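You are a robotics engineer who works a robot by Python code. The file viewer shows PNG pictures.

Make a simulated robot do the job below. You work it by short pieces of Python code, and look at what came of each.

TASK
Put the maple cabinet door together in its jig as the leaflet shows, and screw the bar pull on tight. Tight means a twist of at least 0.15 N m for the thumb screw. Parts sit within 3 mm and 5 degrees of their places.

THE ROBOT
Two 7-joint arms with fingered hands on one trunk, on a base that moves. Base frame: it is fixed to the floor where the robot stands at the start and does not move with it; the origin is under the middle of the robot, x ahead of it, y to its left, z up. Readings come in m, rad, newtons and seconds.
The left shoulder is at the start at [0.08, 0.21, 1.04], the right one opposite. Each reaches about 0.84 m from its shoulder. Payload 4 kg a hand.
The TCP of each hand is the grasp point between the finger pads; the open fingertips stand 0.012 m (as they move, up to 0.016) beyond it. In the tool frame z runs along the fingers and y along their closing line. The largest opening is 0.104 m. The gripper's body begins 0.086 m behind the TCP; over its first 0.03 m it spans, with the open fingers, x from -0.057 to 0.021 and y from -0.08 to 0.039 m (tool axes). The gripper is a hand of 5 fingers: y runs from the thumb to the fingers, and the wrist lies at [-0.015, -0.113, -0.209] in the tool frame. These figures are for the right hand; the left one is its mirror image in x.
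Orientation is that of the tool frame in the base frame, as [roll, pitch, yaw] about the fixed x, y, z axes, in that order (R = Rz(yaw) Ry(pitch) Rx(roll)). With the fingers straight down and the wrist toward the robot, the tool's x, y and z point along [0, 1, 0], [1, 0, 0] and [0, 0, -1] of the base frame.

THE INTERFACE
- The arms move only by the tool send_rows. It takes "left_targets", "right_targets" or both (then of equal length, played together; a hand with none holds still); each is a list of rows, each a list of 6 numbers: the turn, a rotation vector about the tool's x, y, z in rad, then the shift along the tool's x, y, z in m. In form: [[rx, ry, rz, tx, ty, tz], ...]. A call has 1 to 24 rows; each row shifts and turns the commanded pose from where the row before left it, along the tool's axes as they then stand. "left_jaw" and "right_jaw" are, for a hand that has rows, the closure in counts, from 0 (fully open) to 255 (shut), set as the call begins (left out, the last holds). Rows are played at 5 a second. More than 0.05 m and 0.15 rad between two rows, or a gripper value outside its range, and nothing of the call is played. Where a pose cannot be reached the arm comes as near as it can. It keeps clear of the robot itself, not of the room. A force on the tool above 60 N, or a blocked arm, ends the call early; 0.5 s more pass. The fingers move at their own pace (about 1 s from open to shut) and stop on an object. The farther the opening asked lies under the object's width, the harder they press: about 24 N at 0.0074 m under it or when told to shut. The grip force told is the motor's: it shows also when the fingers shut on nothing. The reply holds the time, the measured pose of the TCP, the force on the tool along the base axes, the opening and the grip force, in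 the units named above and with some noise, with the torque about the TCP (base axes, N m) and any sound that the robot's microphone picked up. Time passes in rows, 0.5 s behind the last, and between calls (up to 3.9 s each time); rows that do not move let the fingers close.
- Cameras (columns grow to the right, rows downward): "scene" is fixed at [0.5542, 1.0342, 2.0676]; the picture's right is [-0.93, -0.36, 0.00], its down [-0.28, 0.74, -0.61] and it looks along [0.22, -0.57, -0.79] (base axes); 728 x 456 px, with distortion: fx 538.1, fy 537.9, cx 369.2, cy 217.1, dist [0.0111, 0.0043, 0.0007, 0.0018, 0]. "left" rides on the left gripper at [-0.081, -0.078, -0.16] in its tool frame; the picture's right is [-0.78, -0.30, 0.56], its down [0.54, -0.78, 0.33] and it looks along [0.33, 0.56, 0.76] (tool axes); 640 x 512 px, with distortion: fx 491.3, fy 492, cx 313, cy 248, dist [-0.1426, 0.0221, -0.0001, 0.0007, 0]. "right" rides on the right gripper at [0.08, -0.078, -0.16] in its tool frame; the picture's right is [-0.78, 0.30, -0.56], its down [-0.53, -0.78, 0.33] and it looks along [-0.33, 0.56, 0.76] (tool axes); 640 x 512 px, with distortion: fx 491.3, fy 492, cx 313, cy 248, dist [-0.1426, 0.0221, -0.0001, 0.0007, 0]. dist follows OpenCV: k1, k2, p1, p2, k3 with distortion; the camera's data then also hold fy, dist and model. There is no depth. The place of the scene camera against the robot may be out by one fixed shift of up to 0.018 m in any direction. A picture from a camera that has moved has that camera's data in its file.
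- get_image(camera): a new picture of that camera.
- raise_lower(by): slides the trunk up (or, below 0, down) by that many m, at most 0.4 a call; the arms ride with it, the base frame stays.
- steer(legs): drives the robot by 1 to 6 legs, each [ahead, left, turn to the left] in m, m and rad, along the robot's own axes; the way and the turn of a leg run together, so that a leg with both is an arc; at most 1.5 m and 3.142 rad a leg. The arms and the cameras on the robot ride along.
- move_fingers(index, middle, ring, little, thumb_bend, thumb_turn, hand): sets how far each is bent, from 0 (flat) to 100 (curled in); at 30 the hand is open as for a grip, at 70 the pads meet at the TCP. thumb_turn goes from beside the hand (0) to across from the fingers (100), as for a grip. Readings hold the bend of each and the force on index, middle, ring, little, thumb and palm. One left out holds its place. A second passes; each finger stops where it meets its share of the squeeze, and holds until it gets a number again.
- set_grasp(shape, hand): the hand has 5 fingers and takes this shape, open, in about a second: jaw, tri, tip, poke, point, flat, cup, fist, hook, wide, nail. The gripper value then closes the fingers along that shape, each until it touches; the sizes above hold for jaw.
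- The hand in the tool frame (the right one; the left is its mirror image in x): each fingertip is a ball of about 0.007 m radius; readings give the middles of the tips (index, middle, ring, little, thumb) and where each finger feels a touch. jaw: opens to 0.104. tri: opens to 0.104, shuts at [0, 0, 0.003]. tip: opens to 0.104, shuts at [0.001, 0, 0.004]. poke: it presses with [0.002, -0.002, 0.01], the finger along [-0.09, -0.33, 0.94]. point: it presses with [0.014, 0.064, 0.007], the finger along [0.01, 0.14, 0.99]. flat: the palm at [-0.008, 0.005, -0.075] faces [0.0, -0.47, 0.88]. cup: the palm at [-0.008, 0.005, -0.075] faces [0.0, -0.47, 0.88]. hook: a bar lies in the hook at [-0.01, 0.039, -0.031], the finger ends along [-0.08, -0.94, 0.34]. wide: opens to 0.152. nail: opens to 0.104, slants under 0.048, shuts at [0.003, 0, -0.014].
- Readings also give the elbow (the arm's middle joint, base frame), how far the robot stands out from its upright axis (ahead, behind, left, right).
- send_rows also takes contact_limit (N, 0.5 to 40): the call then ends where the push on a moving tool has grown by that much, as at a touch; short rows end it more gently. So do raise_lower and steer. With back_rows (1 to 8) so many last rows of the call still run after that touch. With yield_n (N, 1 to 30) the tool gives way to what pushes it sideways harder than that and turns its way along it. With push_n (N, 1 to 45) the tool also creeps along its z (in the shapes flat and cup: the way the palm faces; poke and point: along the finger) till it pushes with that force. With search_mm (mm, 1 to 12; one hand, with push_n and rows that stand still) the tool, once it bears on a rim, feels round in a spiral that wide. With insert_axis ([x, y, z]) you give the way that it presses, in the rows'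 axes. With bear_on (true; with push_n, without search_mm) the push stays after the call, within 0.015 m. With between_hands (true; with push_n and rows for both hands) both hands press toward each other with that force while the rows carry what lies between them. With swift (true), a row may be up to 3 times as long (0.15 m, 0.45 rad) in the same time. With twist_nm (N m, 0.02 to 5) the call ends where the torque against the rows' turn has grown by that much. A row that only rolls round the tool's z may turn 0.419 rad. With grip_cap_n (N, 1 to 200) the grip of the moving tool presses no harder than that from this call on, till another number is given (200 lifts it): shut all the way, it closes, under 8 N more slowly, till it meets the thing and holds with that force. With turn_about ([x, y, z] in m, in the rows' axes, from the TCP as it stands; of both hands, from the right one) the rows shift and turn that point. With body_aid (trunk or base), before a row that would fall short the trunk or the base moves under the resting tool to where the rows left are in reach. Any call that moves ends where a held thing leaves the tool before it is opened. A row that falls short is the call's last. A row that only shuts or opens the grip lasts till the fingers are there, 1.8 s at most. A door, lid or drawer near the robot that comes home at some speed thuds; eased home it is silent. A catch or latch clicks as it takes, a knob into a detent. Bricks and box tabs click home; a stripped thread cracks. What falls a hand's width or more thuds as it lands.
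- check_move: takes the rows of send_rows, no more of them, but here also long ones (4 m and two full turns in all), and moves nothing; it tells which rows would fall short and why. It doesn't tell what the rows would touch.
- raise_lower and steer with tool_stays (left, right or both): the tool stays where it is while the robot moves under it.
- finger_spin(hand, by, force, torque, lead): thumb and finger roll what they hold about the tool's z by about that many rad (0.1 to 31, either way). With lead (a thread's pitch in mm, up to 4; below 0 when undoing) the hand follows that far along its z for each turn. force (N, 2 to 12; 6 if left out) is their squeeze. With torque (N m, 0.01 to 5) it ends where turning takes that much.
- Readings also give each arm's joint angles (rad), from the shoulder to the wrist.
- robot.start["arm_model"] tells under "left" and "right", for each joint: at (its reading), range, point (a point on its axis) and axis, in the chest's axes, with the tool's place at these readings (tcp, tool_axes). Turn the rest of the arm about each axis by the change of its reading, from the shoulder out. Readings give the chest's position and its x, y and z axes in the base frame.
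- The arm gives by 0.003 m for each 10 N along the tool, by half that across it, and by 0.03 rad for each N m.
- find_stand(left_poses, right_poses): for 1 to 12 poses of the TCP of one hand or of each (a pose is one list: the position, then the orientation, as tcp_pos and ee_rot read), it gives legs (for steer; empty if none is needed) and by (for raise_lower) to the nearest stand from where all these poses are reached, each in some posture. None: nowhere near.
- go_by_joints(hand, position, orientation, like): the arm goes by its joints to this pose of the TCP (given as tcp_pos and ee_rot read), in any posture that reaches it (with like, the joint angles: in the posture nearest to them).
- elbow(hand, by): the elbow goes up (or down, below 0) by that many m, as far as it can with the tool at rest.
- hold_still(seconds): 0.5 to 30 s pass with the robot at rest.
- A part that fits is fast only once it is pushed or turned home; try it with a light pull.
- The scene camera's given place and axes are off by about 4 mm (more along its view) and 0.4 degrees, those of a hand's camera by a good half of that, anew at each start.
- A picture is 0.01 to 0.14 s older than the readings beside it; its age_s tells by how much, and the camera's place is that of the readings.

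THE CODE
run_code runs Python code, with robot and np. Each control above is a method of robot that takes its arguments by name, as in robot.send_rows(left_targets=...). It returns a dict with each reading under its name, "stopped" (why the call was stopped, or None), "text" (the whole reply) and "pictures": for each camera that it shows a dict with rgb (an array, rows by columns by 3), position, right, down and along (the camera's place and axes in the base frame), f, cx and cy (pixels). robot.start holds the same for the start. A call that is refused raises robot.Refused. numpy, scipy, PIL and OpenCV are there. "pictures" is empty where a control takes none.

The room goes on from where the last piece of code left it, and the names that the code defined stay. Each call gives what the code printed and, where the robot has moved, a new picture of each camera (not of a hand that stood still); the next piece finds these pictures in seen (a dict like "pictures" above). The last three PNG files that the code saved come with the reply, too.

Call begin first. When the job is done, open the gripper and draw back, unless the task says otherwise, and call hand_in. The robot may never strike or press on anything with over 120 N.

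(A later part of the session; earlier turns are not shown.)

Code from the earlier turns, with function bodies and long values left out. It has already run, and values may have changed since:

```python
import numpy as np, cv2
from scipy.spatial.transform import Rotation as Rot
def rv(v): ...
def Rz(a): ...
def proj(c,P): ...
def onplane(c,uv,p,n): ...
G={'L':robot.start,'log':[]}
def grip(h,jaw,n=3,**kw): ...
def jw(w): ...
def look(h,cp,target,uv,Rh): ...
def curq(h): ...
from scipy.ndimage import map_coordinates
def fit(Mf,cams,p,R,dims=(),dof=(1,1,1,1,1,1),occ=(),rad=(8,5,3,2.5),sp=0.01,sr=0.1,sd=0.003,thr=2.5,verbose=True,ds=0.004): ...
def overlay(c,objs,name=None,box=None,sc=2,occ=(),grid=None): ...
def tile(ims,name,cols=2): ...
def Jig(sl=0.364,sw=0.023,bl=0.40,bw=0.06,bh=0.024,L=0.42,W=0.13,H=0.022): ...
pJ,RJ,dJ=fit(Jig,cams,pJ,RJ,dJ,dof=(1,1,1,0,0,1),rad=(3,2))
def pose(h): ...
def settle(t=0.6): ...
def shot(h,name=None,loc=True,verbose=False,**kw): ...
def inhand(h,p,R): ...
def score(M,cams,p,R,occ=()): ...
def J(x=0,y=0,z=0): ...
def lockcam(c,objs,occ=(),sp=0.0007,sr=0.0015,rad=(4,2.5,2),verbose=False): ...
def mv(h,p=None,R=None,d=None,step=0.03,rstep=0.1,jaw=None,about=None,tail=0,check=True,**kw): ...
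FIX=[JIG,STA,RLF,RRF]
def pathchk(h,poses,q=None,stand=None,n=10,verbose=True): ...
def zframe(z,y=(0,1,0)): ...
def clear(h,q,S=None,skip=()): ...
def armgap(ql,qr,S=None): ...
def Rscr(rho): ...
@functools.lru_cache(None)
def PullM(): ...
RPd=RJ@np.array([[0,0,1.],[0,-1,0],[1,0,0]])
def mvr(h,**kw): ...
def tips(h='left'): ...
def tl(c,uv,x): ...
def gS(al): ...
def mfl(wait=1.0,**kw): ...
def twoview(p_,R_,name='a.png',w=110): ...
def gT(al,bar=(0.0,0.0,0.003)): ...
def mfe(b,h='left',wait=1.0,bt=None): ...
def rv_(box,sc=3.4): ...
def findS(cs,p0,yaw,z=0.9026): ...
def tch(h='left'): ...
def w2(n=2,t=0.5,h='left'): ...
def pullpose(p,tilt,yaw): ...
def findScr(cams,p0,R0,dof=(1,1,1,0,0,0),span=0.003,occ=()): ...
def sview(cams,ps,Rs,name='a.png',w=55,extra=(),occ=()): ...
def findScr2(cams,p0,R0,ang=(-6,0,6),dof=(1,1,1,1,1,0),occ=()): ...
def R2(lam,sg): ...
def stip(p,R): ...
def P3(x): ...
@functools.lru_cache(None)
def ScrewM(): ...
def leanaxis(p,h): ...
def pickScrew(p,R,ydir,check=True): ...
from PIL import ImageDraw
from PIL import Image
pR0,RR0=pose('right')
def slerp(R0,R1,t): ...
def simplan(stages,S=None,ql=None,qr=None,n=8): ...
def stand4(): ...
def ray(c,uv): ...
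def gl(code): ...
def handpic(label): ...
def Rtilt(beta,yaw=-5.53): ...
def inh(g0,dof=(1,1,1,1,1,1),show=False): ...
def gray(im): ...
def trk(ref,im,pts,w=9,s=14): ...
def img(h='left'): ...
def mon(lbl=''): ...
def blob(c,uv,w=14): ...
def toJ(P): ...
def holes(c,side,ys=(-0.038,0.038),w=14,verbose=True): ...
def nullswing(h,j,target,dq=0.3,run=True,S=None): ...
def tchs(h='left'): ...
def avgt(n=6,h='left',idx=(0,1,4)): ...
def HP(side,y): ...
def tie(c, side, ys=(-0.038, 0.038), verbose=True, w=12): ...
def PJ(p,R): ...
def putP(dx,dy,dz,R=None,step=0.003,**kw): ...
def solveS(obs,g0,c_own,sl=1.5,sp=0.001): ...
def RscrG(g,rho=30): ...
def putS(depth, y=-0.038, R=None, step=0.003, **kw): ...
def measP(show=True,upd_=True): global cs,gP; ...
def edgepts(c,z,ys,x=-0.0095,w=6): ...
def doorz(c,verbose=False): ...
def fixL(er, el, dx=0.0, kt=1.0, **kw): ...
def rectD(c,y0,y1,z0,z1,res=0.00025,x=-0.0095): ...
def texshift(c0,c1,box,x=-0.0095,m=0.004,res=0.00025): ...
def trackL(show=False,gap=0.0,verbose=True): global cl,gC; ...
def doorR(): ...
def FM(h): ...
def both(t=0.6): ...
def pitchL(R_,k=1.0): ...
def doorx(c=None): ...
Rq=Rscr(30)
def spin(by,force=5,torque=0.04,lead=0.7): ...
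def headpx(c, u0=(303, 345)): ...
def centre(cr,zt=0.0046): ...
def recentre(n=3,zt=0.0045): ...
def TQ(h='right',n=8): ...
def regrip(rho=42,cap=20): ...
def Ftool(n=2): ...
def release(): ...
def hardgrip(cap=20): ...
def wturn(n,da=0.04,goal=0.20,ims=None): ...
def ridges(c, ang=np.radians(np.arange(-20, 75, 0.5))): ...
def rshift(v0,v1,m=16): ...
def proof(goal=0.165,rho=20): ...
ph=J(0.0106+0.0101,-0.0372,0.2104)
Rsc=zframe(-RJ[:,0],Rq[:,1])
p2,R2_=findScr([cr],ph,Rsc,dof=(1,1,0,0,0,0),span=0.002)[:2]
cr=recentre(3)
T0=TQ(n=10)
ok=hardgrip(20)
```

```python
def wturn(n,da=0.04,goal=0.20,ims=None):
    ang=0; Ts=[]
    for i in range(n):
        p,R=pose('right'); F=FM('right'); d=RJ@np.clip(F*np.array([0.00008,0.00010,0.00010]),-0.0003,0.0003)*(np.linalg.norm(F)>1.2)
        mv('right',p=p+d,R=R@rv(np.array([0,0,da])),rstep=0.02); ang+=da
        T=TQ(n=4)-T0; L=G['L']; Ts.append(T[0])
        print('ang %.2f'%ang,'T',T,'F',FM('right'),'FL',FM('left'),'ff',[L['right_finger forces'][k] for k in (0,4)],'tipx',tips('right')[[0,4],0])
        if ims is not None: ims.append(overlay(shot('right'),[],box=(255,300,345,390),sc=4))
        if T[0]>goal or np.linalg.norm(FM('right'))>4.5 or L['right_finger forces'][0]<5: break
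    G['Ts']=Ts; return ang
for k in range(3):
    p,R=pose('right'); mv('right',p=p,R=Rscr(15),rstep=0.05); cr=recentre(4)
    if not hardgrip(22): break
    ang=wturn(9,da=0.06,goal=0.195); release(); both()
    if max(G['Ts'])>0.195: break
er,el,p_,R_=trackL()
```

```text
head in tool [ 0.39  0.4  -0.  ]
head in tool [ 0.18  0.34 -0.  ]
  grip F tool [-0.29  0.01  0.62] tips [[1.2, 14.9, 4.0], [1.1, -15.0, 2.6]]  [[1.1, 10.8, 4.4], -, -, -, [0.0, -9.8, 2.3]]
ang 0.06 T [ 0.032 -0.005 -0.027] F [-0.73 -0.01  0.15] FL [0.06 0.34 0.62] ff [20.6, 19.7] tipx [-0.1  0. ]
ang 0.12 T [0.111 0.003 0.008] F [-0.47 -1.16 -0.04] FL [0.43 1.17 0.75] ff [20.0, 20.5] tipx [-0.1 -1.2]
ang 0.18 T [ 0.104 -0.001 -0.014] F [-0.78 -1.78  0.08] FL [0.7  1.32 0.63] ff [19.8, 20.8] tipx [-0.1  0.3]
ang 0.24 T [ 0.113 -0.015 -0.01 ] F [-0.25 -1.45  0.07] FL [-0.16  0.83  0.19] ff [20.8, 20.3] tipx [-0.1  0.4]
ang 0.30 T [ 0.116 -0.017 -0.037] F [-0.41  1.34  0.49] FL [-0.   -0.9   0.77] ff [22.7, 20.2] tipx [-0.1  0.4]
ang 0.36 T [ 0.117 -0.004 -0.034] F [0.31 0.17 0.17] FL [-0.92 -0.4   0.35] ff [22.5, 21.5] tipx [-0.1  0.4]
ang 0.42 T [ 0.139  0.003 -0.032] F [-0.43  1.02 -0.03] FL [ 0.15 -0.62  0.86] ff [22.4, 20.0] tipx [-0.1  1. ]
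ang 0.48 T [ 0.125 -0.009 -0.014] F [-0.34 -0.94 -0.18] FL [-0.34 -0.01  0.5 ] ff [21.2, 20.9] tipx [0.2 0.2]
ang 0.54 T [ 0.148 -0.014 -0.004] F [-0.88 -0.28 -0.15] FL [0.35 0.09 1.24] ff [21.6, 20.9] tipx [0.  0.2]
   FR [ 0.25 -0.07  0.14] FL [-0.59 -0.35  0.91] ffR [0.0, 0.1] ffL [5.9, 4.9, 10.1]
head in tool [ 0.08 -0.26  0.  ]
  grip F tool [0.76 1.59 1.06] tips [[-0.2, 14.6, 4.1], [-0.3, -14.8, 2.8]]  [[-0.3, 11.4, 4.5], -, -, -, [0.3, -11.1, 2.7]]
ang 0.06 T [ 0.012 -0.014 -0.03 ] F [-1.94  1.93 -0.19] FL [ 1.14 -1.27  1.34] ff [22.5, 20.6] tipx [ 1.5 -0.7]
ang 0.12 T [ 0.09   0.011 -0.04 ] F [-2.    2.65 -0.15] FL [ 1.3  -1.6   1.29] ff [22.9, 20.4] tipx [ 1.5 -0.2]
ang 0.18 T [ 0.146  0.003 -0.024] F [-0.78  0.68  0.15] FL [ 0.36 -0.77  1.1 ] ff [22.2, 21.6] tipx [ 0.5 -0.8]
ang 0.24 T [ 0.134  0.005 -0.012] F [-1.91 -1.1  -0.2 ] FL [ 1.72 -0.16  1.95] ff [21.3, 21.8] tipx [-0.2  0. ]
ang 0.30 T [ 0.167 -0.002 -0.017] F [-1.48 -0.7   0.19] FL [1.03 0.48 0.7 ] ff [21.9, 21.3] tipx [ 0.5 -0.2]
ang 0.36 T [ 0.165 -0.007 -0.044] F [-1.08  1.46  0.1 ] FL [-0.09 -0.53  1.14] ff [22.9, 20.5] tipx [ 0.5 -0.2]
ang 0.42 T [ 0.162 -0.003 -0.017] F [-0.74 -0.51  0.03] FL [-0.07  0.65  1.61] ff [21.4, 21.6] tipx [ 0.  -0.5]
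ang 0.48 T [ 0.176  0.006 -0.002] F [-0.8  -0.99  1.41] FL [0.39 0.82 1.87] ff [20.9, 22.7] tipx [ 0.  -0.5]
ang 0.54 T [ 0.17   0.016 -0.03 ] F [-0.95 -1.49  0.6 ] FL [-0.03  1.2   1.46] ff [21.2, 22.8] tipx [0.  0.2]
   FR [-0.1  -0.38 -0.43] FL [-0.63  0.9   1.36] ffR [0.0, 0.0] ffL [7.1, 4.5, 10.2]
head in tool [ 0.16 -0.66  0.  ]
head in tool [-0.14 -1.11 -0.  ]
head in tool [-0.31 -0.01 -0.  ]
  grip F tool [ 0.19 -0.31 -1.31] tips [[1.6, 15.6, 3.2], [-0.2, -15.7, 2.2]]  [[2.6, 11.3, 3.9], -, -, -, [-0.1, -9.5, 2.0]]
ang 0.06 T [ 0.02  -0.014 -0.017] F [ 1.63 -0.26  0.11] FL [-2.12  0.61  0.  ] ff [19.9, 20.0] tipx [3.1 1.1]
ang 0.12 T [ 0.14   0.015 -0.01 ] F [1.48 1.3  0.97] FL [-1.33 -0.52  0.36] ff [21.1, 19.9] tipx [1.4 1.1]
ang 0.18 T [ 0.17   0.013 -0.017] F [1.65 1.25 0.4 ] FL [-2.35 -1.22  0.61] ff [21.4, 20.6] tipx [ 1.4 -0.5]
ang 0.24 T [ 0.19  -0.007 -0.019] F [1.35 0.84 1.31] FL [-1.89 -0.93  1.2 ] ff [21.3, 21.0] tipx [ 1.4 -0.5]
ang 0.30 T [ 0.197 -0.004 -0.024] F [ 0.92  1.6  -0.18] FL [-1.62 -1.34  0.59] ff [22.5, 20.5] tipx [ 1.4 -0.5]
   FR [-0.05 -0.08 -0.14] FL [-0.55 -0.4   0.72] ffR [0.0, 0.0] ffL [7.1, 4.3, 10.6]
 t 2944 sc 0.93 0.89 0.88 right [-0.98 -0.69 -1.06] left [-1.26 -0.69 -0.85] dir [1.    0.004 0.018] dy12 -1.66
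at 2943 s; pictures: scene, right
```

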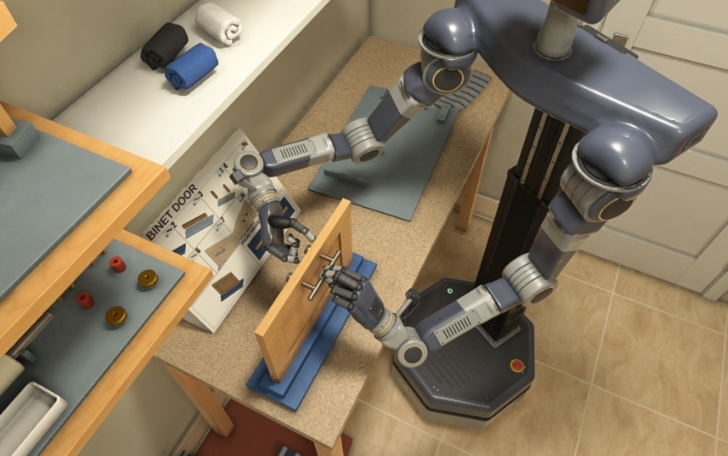

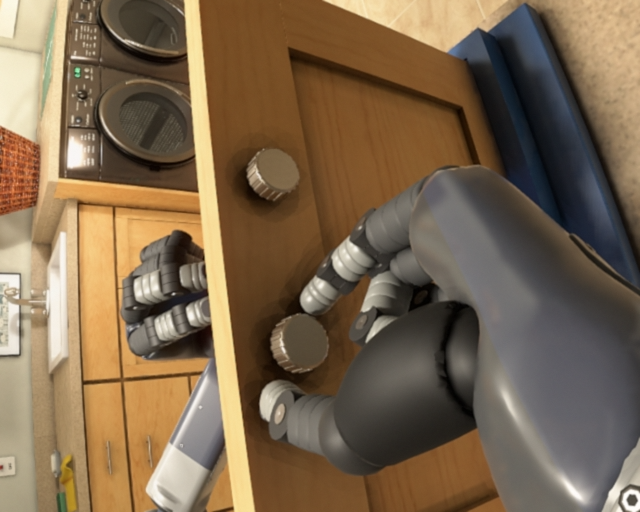

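```python
p,R=pose('right'); mv('right',p=p,R=Rscr(15),rstep=0.05); cr=recentre(4)
if hardgrip(24):
    ang=wturn(8,da=0.06,goal=0.215); release(); both()
print('--- proof'); out=proof(goal=0.165)
```

```text
head in tool [-0.24  1.49 -0.  ]
head in tool [-0.05 -0.08 -0.  ]
  grip F tool [0.29 0.2  1.03] tips [[0.2, 14.8, 4.1], [0.1, -14.9, 1.7]]  [[1.4, 10.7, 4.2], -, -, -, [0.8, -11.2, 2.3]]
ang 0.06 T [ 0.009  0.015 -0.004] F [-2.21  1.54  0.23] FL [ 1.62 -0.91  0.66] ff [23.2, 22.0] tipx [0.2 0.1]
ang 0.12 T [ 0.03  -0.018 -0.032] F [-1.2   0.3   0.08] FL [ 0.45 -0.39  0.39] ff [22.0, 21.2] tipx [ 0.8 -0.3]
ang 0.18 T [ 0.123 -0.019 -0.027] F [-1.75  0.52  0.19] FL [ 1.12 -0.67  0.71] ff [23.2, 23.0] tipx [ 1.3 -0.5]
ang 0.24 T [ 0.186  0.007 -0.014] F [-0.66 -0.5   0.43] FL [ 0.47 -0.06  0.72] ff [23.2, 23.4] tipx [-0.3  1. ]
ang 0.30 T [ 0.169  0.001 -0.01 ] F [-0.76 -1.06  0.19] FL [0.65 0.43 0.41] ff [22.8, 23.0] tipx [1.3 0.1]
ang 0.36 T [ 0.196 -0.017 -0.037] F [-0.47 -0.82  0.09] FL [-0.02 -0.03  0.8 ] ff [22.5, 22.1] tipx [1.3 0.1]
ang 0.42 T [ 0.208 -0.011 -0.04 ] F [-2.11  1.34  0.13] FL [ 0.48 -0.99  0.68] ff [23.4, 21.6] tipx [1.3 0.8]
ang 0.48 T [ 0.216 -0.015 -0.06 ] F [-1.95  1.5  -0.06] FL [ 1.47 -1.07  1.32] ff [23.9, 21.4] tipx [1.3 0.8]
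   FR [-0.16  0.05 -0.2 ] FL [-0.19 -0.38  0.28] ffR [0.1, 0.1] ffL [7.2, 4.5, 11.0]
--- proof
head in tool [-0.88 -0.9   0.  ]
head in tool [0.31 0.03 0.  ]
  grip F tool [0.48 0.45 0.61] tips [[0.0, 15.3, 4.2], [-0.1, -14.8, 2.9]]  [[-0.4, 10.4, 3.0], -, -, -, [-0.1, -11.3, 2.7]]
ang 0.03 T [ 0.071 -0.019 -0.027] F [-0.87  1.27  0.22] FL [ 0.87 -0.84  0.34] ff [21.5, 20.2] tipx [ 0.  -0.1]
ang 0.06 T [ 0.085 -0.04  -0.022] F [-0.61 -0.41 -0.02] FL [0.17 0.56 1.12] ff [20.9, 21.1] tipx [ 0.  -0.1]
ang 0.09 T [ 0.059 -0.028 -0.017] F [-1.01 -1.09 -0.04] FL [0.2  0.62 1.24] ff [20.1, 21.2] tipx [ 0.  -0.1]
ang 0.12 T [ 0.095 -0.014 -0.01 ] F [-0.67 -1.68  0.53] FL [0.34 0.81 1.48] ff [19.9, 21.9] tipx [ 0.  -0.1]
ang 0.15 T [ 0.117 -0.004  0.013] F [-0.97 -2.19  0.01] FL [0.32 0.98 1.5 ] ff [19.5, 22.1] tipx [ 0.  -0.1]
ang 0.18 T [ 0.145 -0.009 -0.012] F [-0.57 -1.64  0.32] FL [-0.57  0.84  1.52] ff [20.4, 22.8] tipx [ 0.  -0.1]
ang 0.21 T [ 0.179 -0.021  0.   ] F [-0.31 -1.58  0.1 ] FL [-0.42  1.44  1.32] ff [20.5, 23.0] tipx [ 0.  -0.1]
held T [ 0.16  -0.013 -0.002]
head in tool [1.72 0.65 0.  ]
head in tool [ 0.23 -0.    0.  ]
hand turned deg 12.0 ridge shift deg (0.0, np.float64(1.0))
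at 3019 s; pictures: scene, right, a.png
```

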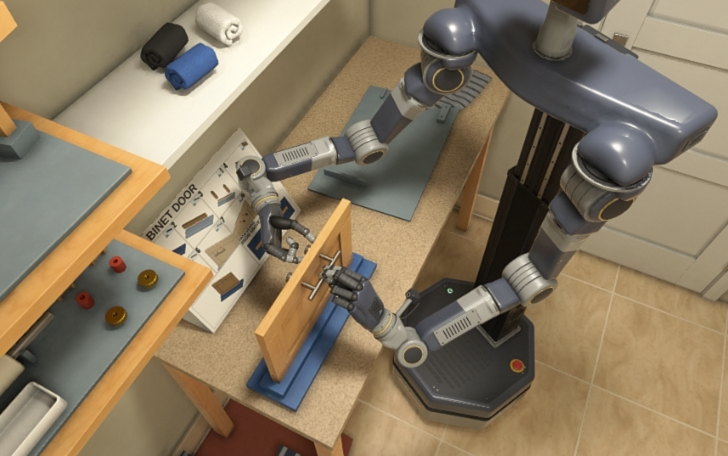

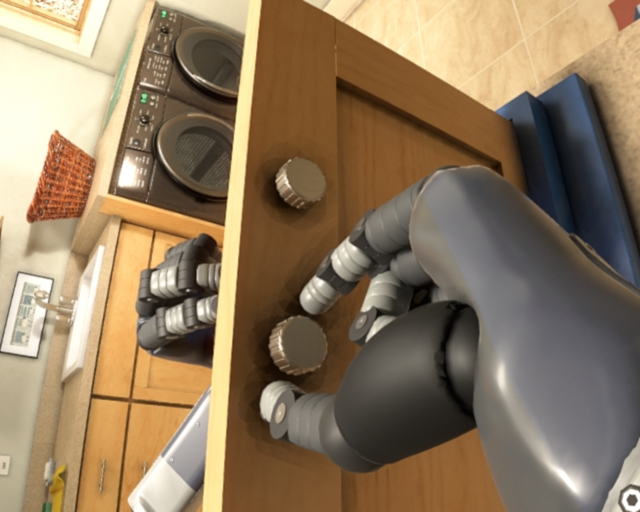

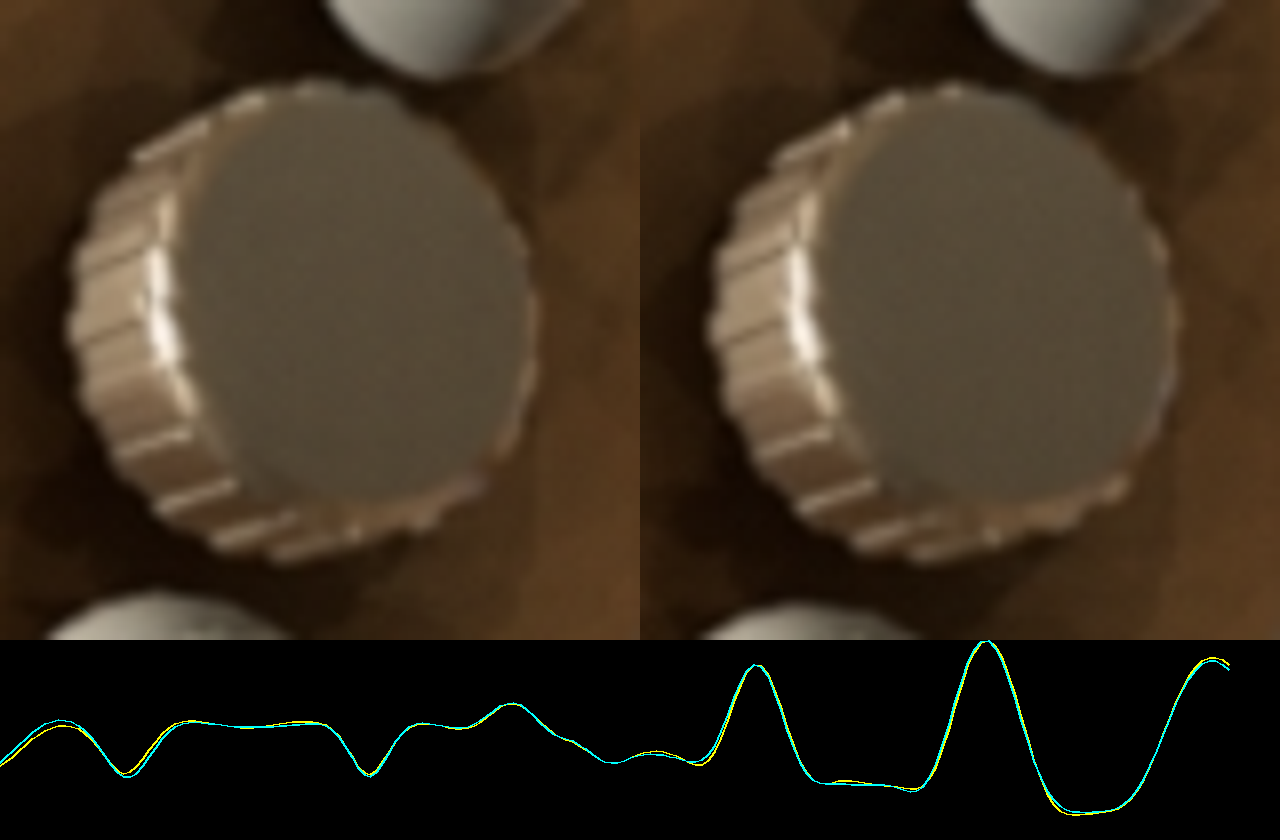

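```python
pR1=pose('right')[0]; print((toJ(pR1)*1000).round(1))
grip('right',jw(0.034),3); mv('right',d=RJ[:,0]*0.020,step=0.003)
mvr('right',p=pR1+RJ@np.array([0.02,0.076,0]),R=Rscr(20),step=0.008,rstep=0.03)
mv('right',d=-RJ[:,0]*0.012,step=0.003); mv('right',d=-RJ[:,0]*0.008,step=0.002,contact_limit=2.0); grip('right',jw(0.030),3); both(); cr=recentre(3)
T0=TQ(n=10); print('zero',T0,(toJ(pose('right')[0])*1000).round(1))
out=proof(goal=0.17)
```

```text
[ 24.9 -39.6 211. ]
   FR [-0.13 -0.12 -0.06] FL [-0.95  0.12  0.65] ffR [0.0, 0.0] ffL [7.4, 3.4, 10.0]
head in tool [ 1.75 -0.38 -0.  ]
head in tool [-0.99  0.52  0.  ]
head in tool [ 0.26 -0.36  0.  ]
zero [-0.004  0.009  0.008] [ 25.1  36.5 212. ]
head in tool [-0.56 -0.38  0.  ]
head in tool [-0.36  0.72  0.  ]
head in tool [-0.05 -0.92  0.  ]
head in tool [-0.87  0.4  -0.  ]
  grip F tool [ 0.45  1.67 -0.07] tips [[0.2, 15.9, 4.5], [0.6, -15.1, 3.1]]  [[0.8, 11.6, 4.5], -, -, -, [-0.9, -10.5, 3.7]]
  grip F tool [8.56 2.08 1.16] tips [[3.0, 6.9, 1.6], [8.4, -2.3, -3.0]]  [[1.5, 5.7, 1.7], -, -, -, [3.4, -1.1, 0.3]]
  (not at the aim: [0.0017 0.0045 0.0085] )
  (not at the aim: [-0.0007 -0.0057 -0.0088] )
  mv right off by [-0.0007 -0.0057 -0.0088] 0.02
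  grip F tool [-0.24 -0.64 -0.05] tips [[0.1, 13.6, 4.5], [0.0, -16.7, 3.6]]  [[0.5, 9.4, 4.6], -, -, -, [1.4, -11.3, 3.5]]
ang 0.03 T [-0.026 -0.014 -0.026] F [-0.62 -2.44  0.38] FL [-0.02  1.12 -0.06] ff [21.0, 21.9] tipx [ 2.3 -0.6]
ang 0.06 T [ 0.087 -0.009 -0.033] F [-0.4  -1.26 -0.55] FL [0.11 0.86 0.22] ff [19.8, 21.6] tipx [-0.3  0.5]
ang 0.09 T [ 0.093 -0.023 -0.05 ] F [ 1.19 -1.24  0.05] FL [-1.4   0.85 -0.11] ff [21.3, 22.6] tipx [-0.1  0. ]
ang 0.12 T [ 0.147 -0.035 -0.07 ] F [-1.5   0.34 -0.25] FL [ 0.65 -0.29  0.68] ff [20.9, 21.3] tipx [ 0.7 -0.5]
ang 0.15 T [ 0.177 -0.035 -0.05 ] F [ 0.06 -1.3   0.06] FL [0.35 0.93 0.18] ff [20.4, 22.9] tipx [0.7 0.4]
held T [ 0.162 -0.036 -0.04 ]
head in tool [1.09 0.06 0.  ]
head in tool [ 0.57  0.29 -0.  ]
head in tool [ 0.18  0.21 -0.  ]
hand turned deg 8.6 ridge shift deg (1.0, np.float64(0.98))
at 3092 s; pictures: scene, right, a.png
```

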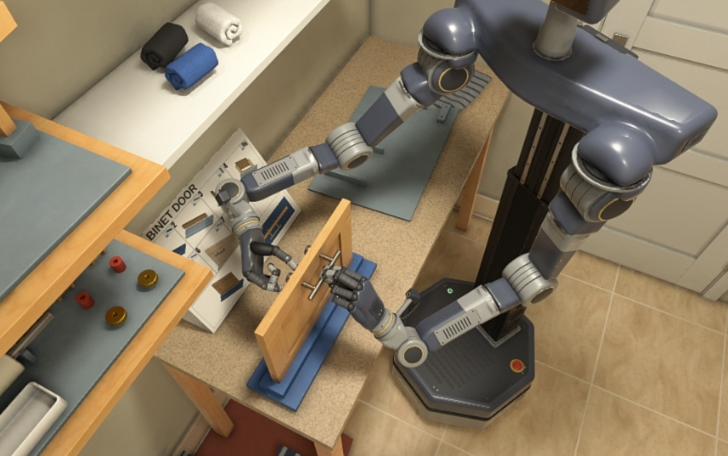

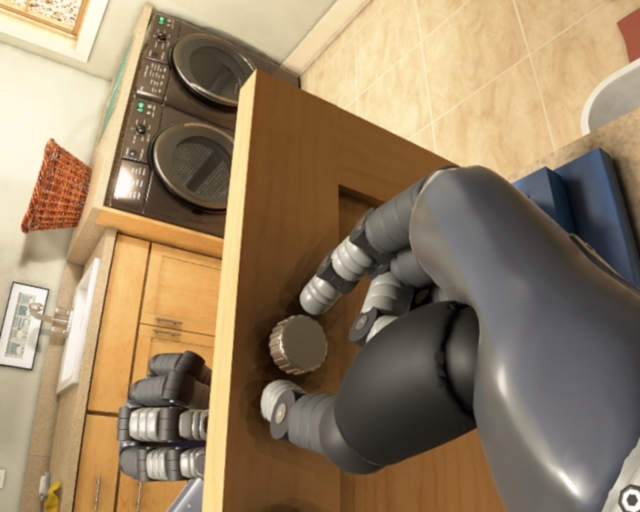

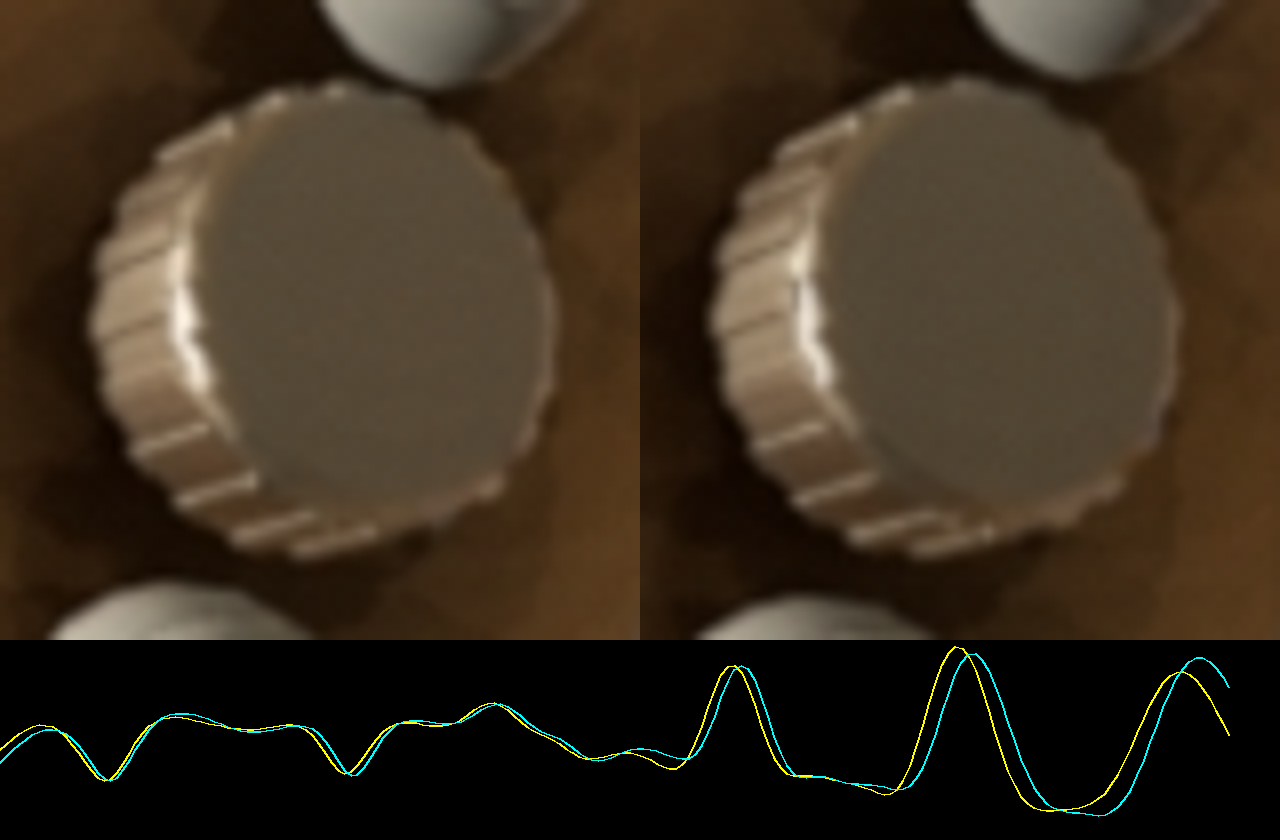

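```python
grip('right',jw(0.036),3); mv('right',d=RJ[:,0]*0.022,step=0.003)
mvr('right',p=J(0.07,-0.04,0.225),R=Rz(-15)@Rscr(30),step=0.01,rstep=0.04); settle()
b0=shot('right'); both()
grip('left',255,3,grip_cap_n=6); grip('left',jw(0.02),3); both(); grip('left',jw(0.045),3); both()
mv('left',d=-RJ[:,0]*0.04,step=0.004); settle(); both()
b1=shot('right'); a1=shot('left')
tile([overlay(b1,FIX,box=(0,0,640,512),sc=1.4),overlay(a1,FIX+[(PullM(),J(-0.0415,0,0.2108),RPd)],box=(0,0,640,512),sc=1.4)],'a.png')
```

```text
FR [-0.13  0.09  0.18] FL [-0.45  0.47  0.63] ffR [0.0, 0.1] ffL [7.0, 3.9, 10.5]
   FR [-0.26 -0.12 -0.11] FL [-0.39 -0.08  0.36] ffR [0.1, 0.0] ffL [0.0, 0.0, 0.1]
   FR [-0.07 -0.13  0.01] FL [ 0.15 -0.4   0.29] ffR [0.0, 0.0] ffL [0.1, 0.1, 0.0]
   FR [-0.17 -0.35  0.02] FL [-0.03  0.27 -0.11] ffR [0.1, 0.0] ffL [0.0, 0.0, 0.0]
at 3107 s; pictures: scene, right, left, a.png
```

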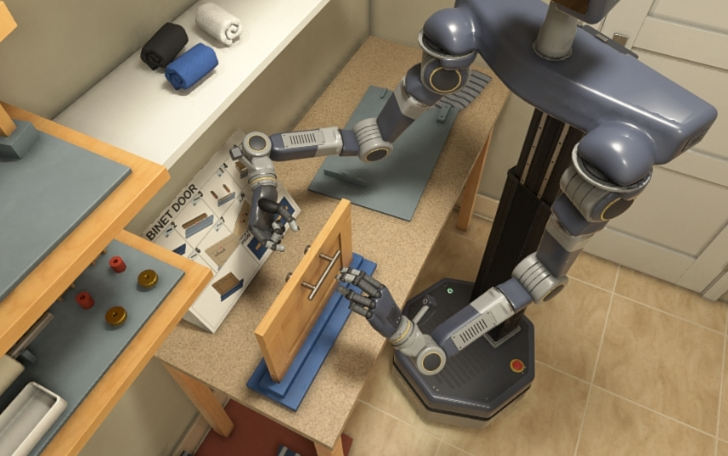

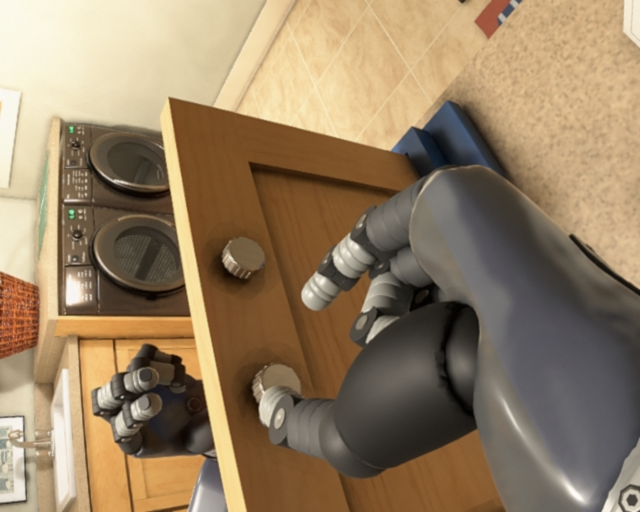

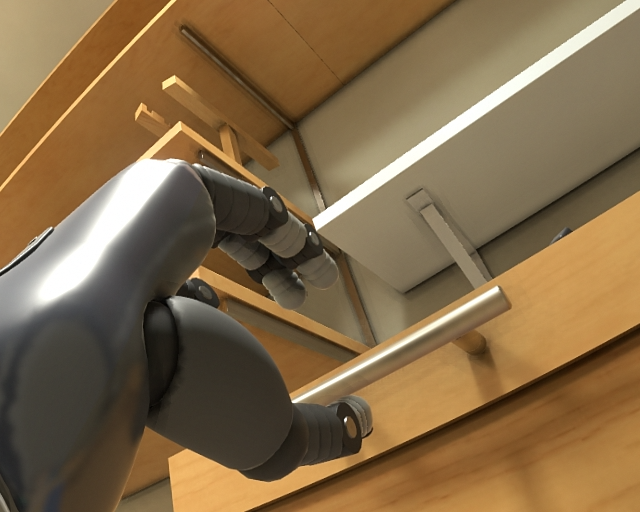

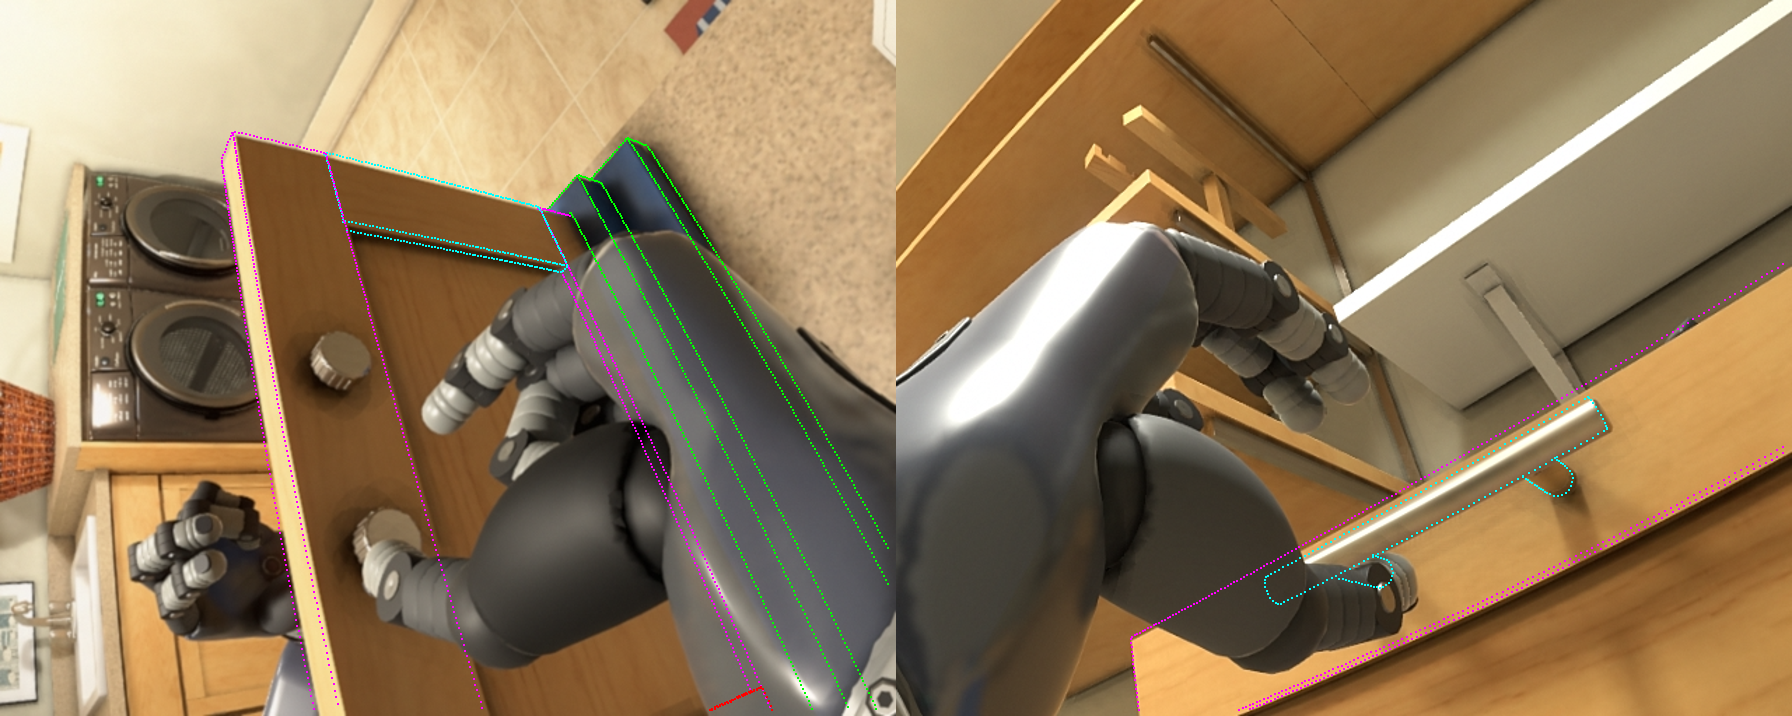

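```python
VW=[]
def view(h,cp,tg,px,Rh,run=True):
    p,R=look(h,cp,tg,px,Rh)[:2]; q,e,m=pathchk(h,[(p,R)],verbose=False); cle=clear(h,q); o='right' if h=='left' else 'left'
    gap=armgap(q,curq(o)) if h=='left' else armgap(curq(o),q)
    print(h,(toJ(p)*1000).round(0),'err %.4f mg %.2f'%(e,m),q.round(2),cle,'gap %.3f'%gap); return p,R
mvr('left',p=J(-0.15,0.0,0.22),R=Rtilt(60),step=0.015,rstep=0.06)
for cp,tg in [(J(-0.36,-0.03,0.27),J(0,0,0.11)),(J(-0.33,0.17,0.25),J(0,0.05,0.11)),(J(-0.25,-0.13,0.33),J(0,-0.08,0.11))]:
    view('left',cp,tg,(450,270),Rtilt(30))
for cp,tg in [(J(0.0,-0.46,0.25),J(0,-0.18,0.11)),(J(0.12,-0.38,0.30),J(0,-0.1,0.11))]:
    view('right',cp,tg,(190,260),Rz(30)@RR0)
```

```text
left [-193.   40.  199.] err 0.0000 mg 0.50 [ 0.56  0.28 -0.26  1.68  1.39 -1.5  -1.16] (0.163, 'door', 13) gap 0.250
left [-151.  164.  175.] err 0.0000 mg 0.20 [ 0.33  1.1  -0.36  0.24  1.7  -1.71 -1.65] (0.113, 'door', 13) gap 0.250
left [-117.  -47.  215.] err 0.0000 mg 0.54 [-0.08  0.27 -0.05  2.    0.78 -1.47 -0.64] (0.077, 'door', 13) gap 0.176
right [ -25. -313.  121.] err 0.0000 mg 0.28 [ 0.78 -0.87  0.4   2.05  1.56 -1.32  0.03] (0.1, 'table', 14) gap 0.169
right [  36. -267.  162.] err 0.0000 mg 0.20 [ 0.15 -0.36  0.78  2.05  1.31 -1.61  0.64] (0.103, 'door', 13) gap 0.250
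at 3110 s; pictures: scene, left
```

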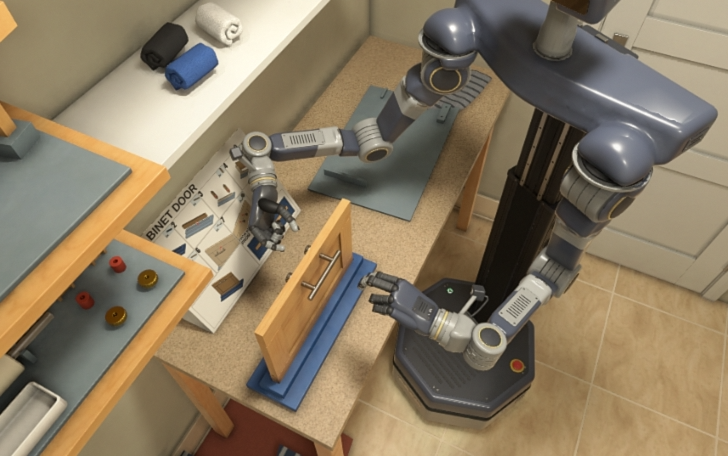

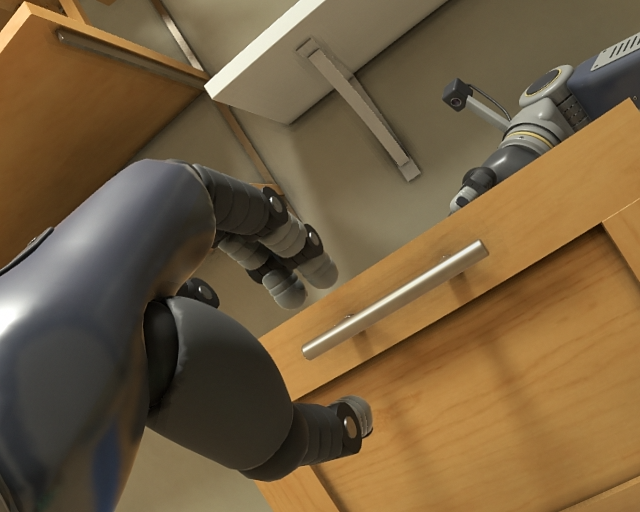

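```python
def takev(h,cp,tg,px,Rh):
    p,R=view(h,cp,tg,px,Rh); mvr(h,p=p,R=R,step=0.02,rstep=0.07); settle(); c=shot(h); VW.append(c); return c
takev('left',J(-0.36,-0.03,0.27),J(0,0,0.11),(450,270),Rtilt(30))
takev('left',J(-0.35,0.10,0.27),J(0,0.07,0.11),(470,270),Rtilt(30))
takev('left',J(-0.25,-0.13,0.33),J(0,-0.08,0.11),(450,270),Rtilt(30))
mvr('left',p=J(-0.2,0.03,0.22),R=Rtilt(45),step=0.02,rstep=0.07)
mvr('right',p=(0.985,0.35,1.13),R=Rz(40)@RR0,step=0.015,rstep=0.06); settle(); VW.append(shot('right'))
mvr('right',p=J(0.07,-0.29,0.19),R=Rz(25)@RR0,step=0.015,rstep=0.06)
takev('right',J(0.12,-0.40,0.30),J(0,-0.1,0.11),(190,260),Rz(30)@RR0)
takev('right',J(0.0,-0.46,0.25),J(0,-0.18,0.11),(190,260),Rz(30)@RR0)
VL=[lockcam(c,[FIX[0]],occ=FIX) for c in VW]
tile([overlay(c,FIX,box=(0,0,640,512),sc=0.94,occ=FIX) for c in VL],'a.png',cols=3)
```

```text
left [-193.   40.  199.] err 0.0000 mg 0.50 [ 0.56  0.28 -0.26  1.68  1.39 -1.5  -1.16] (0.163, 'door', 13) gap 0.250
left [-176.  148.  197.] err 0.0000 mg 0.43 [ 0.64  0.75 -0.56  1.05  1.73 -1.42 -1.33] (0.145, 'door', 13) gap 0.250
left [-117.  -47.  215.] err 0.0000 mg 0.44 [ 0.61  0.38 -0.87  2.01  0.9  -1.29 -0.48] (0.077, 'door', 13) gap 0.176
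right [  38. -282.  165.] err 0.0000 mg 0.27 [-0.15 -0.56  0.97  2.04  1.51 -1.41  0.65] (0.117, 'door', 13) gap 0.250
right [ -25. -313.  121.] err 0.0000 mg 0.27 [ 0.77 -0.87  0.4   2.05  1.56 -1.32  0.04] (0.1, 'table', 14) gap 0.185
at 3129 s; pictures: scene, right, left, a.png
```

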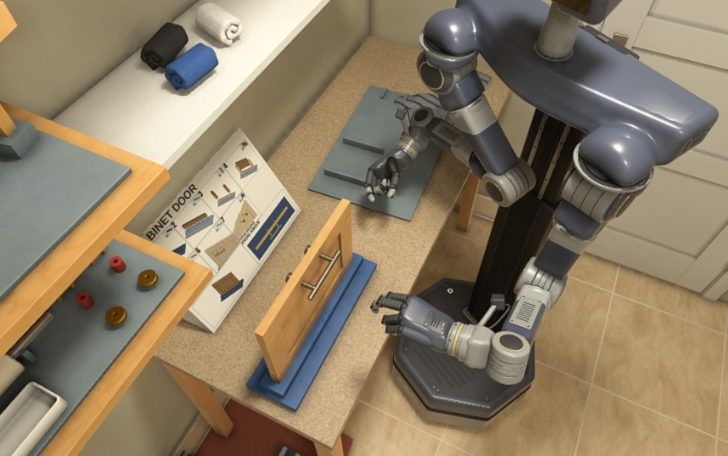

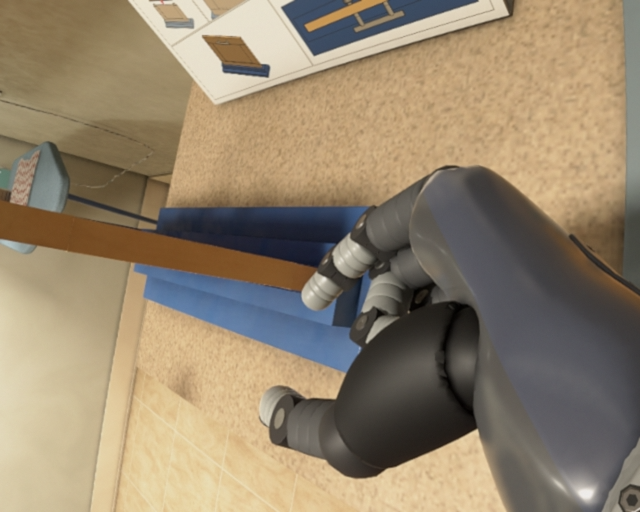

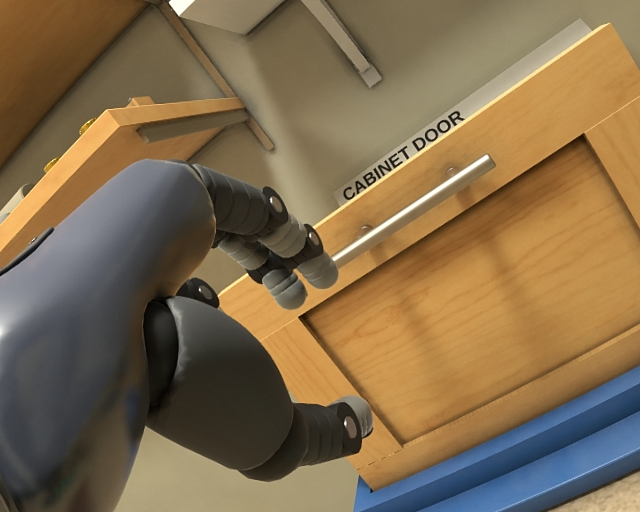

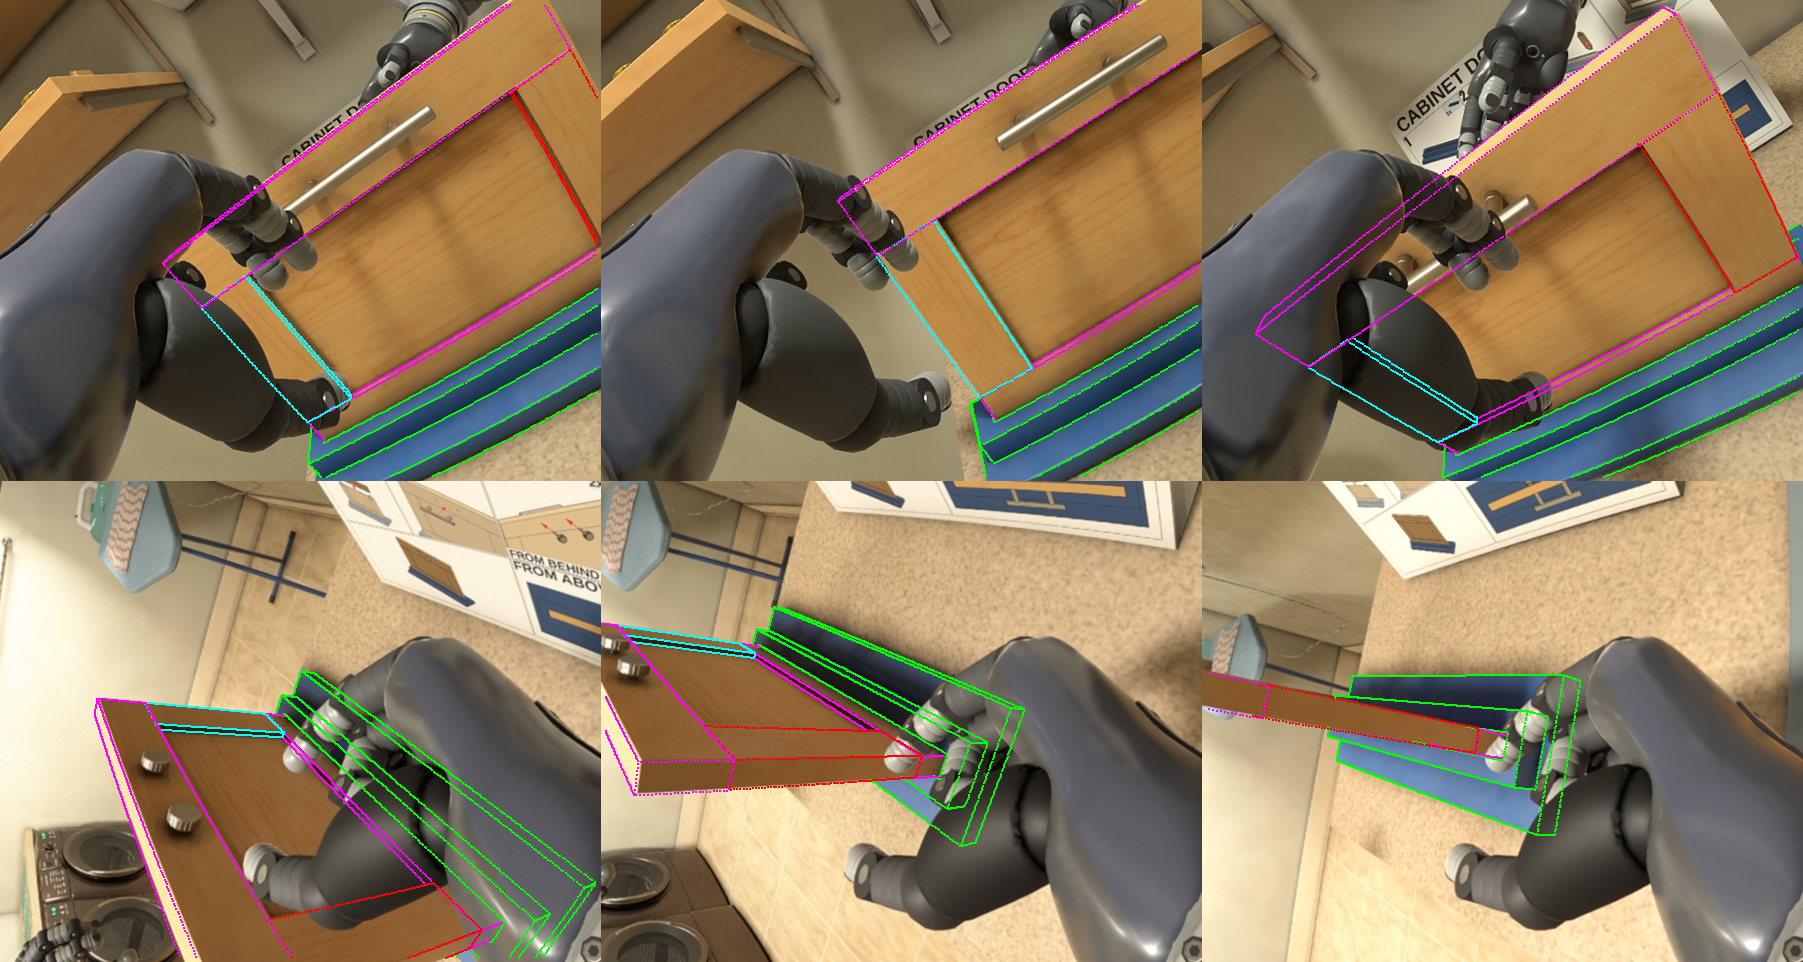

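```python
def report(VL):
    res={}
    for nm,i in (('bottom stile',1),('left rail',2),('right rail',3),('top stile',5)):
        M,p,R=FIX[i]; occ=[f for k,f in enumerate(FIX) if k!=i]
        out=fit(lambda *a:M,VL,p,R,occ=occ,rad=(6,4,2.5),verbose=False,sp=0.003,sr=0.02); p2,R2=out[0],out[1]; res[nm]=(p2,R2)
        print(nm,'model',(toJ(p)*1000).round(1),'now',(toJ(p2)*1000).round(1),'rot vs model deg',np.degrees(Rot.from_matrix(R2@R.T).as_rotvec()@RJ).round(2),'score %.2f'%score(M,VL,p2,R2,occ))
    return res
res=report(VL); print('unlocked'); res0=report(VW)
print([ (np.round((np.array(a['position'])-b['position'])@RJ*1000,1)) for a,b in zip(VL,VW)])
for i in (1,2,3,4,5): print(np.degrees(Rot.from_matrix(RJ.T@FIX[i][2]).as_rotvec()).round(2),(toJ(FIX[i][1])*1000).round(1))
```

```text
bottom stile model [-0.2  0.  28.8] now [-0.3 -2.1 27.3] rot vs model deg [ 0.15 26.26 -0.05] score 0.74
left rail model [  0.2 128.7 107.3] now [  1.  126.2 106.7] rot vs model deg [ 0.28  0.1  -0.39] score 0.85
right rail model [  -0.1 -127.7  106.3] now [   1.8 -129.6  106.1] rot vs model deg [ 0.01  0.31 -1.37] score 0.69
top stile model [  0.    0.3 184.8] now [  1.6  -1.7 184. ] rot vs model deg [ 0.07  0.29 -0.07] score 0.86
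unlocked
bottom stile model [-0.2  0.  28.8] now [-0.3 -2.1 27.3] rot vs model deg [ 0.15 26.26 -0.05] score 0.74
left rail model [  0.2 128.7 107.3] now [  1.  126.2 106.7] rot vs model deg [ 0.28  0.1  -0.39] score 0.85
right rail model [  -0.1 -127.7  106.3] now [   1.8 -129.6  106.1] rot vs model deg [ 0.01  0.31 -1.37] score 0.69
top stile model [  0.    0.3 184.8] now [  1.6  -1.7 184. ] rot vs model deg [ 0.07  0.29 -0.07] score 0.86
[array([0., 0., 0.]), array([0., 0., 0.]), array([0., 0., 0.]), array([0., 0., 0.]), array([0., 0., 0.]), array([0., 0., 0.])]
[0. 0. 0.] [-0.2  0.  28.8]
[89.76  0.23  0.22] [  0.2 128.7 107.3]
[   1.   -127.05 -126.81] [  -0.1 -127.7  106.3]
[  0. 180.   0.] [  0.    0.  106.7]
[180.   0.  -0.] [  0.    0.3 184.8]
at 3129 s; pictures: none, as the robot has not moved
```

```python
M=FIX[0][0]; print(type(M), (M.keys() if isinstance(M,dict) else M))
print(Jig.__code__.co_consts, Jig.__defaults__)
ims=[]
for c,P in ((VL[1],J(-0.01,0.18,0.01)),(VL[0],J(-0.01,0.18,0.01)),(VL[3],J(0.01,0.18,0.01)),(VL[5],J(0,-0.18,0.01))):
    u,v=proj(c,P).ravel().astype(int); box=(u-50,min(v-50,412),u+50,min(v+50,512)); ims.append(overlay(c,FIX,box=box,sc=7,occ=FIX))
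tile(ims,'a.png')
```

```text
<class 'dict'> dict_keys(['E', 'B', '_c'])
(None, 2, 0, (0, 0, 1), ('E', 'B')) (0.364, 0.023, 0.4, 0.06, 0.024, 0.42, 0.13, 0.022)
at 3129 s; pictures: a.png
```

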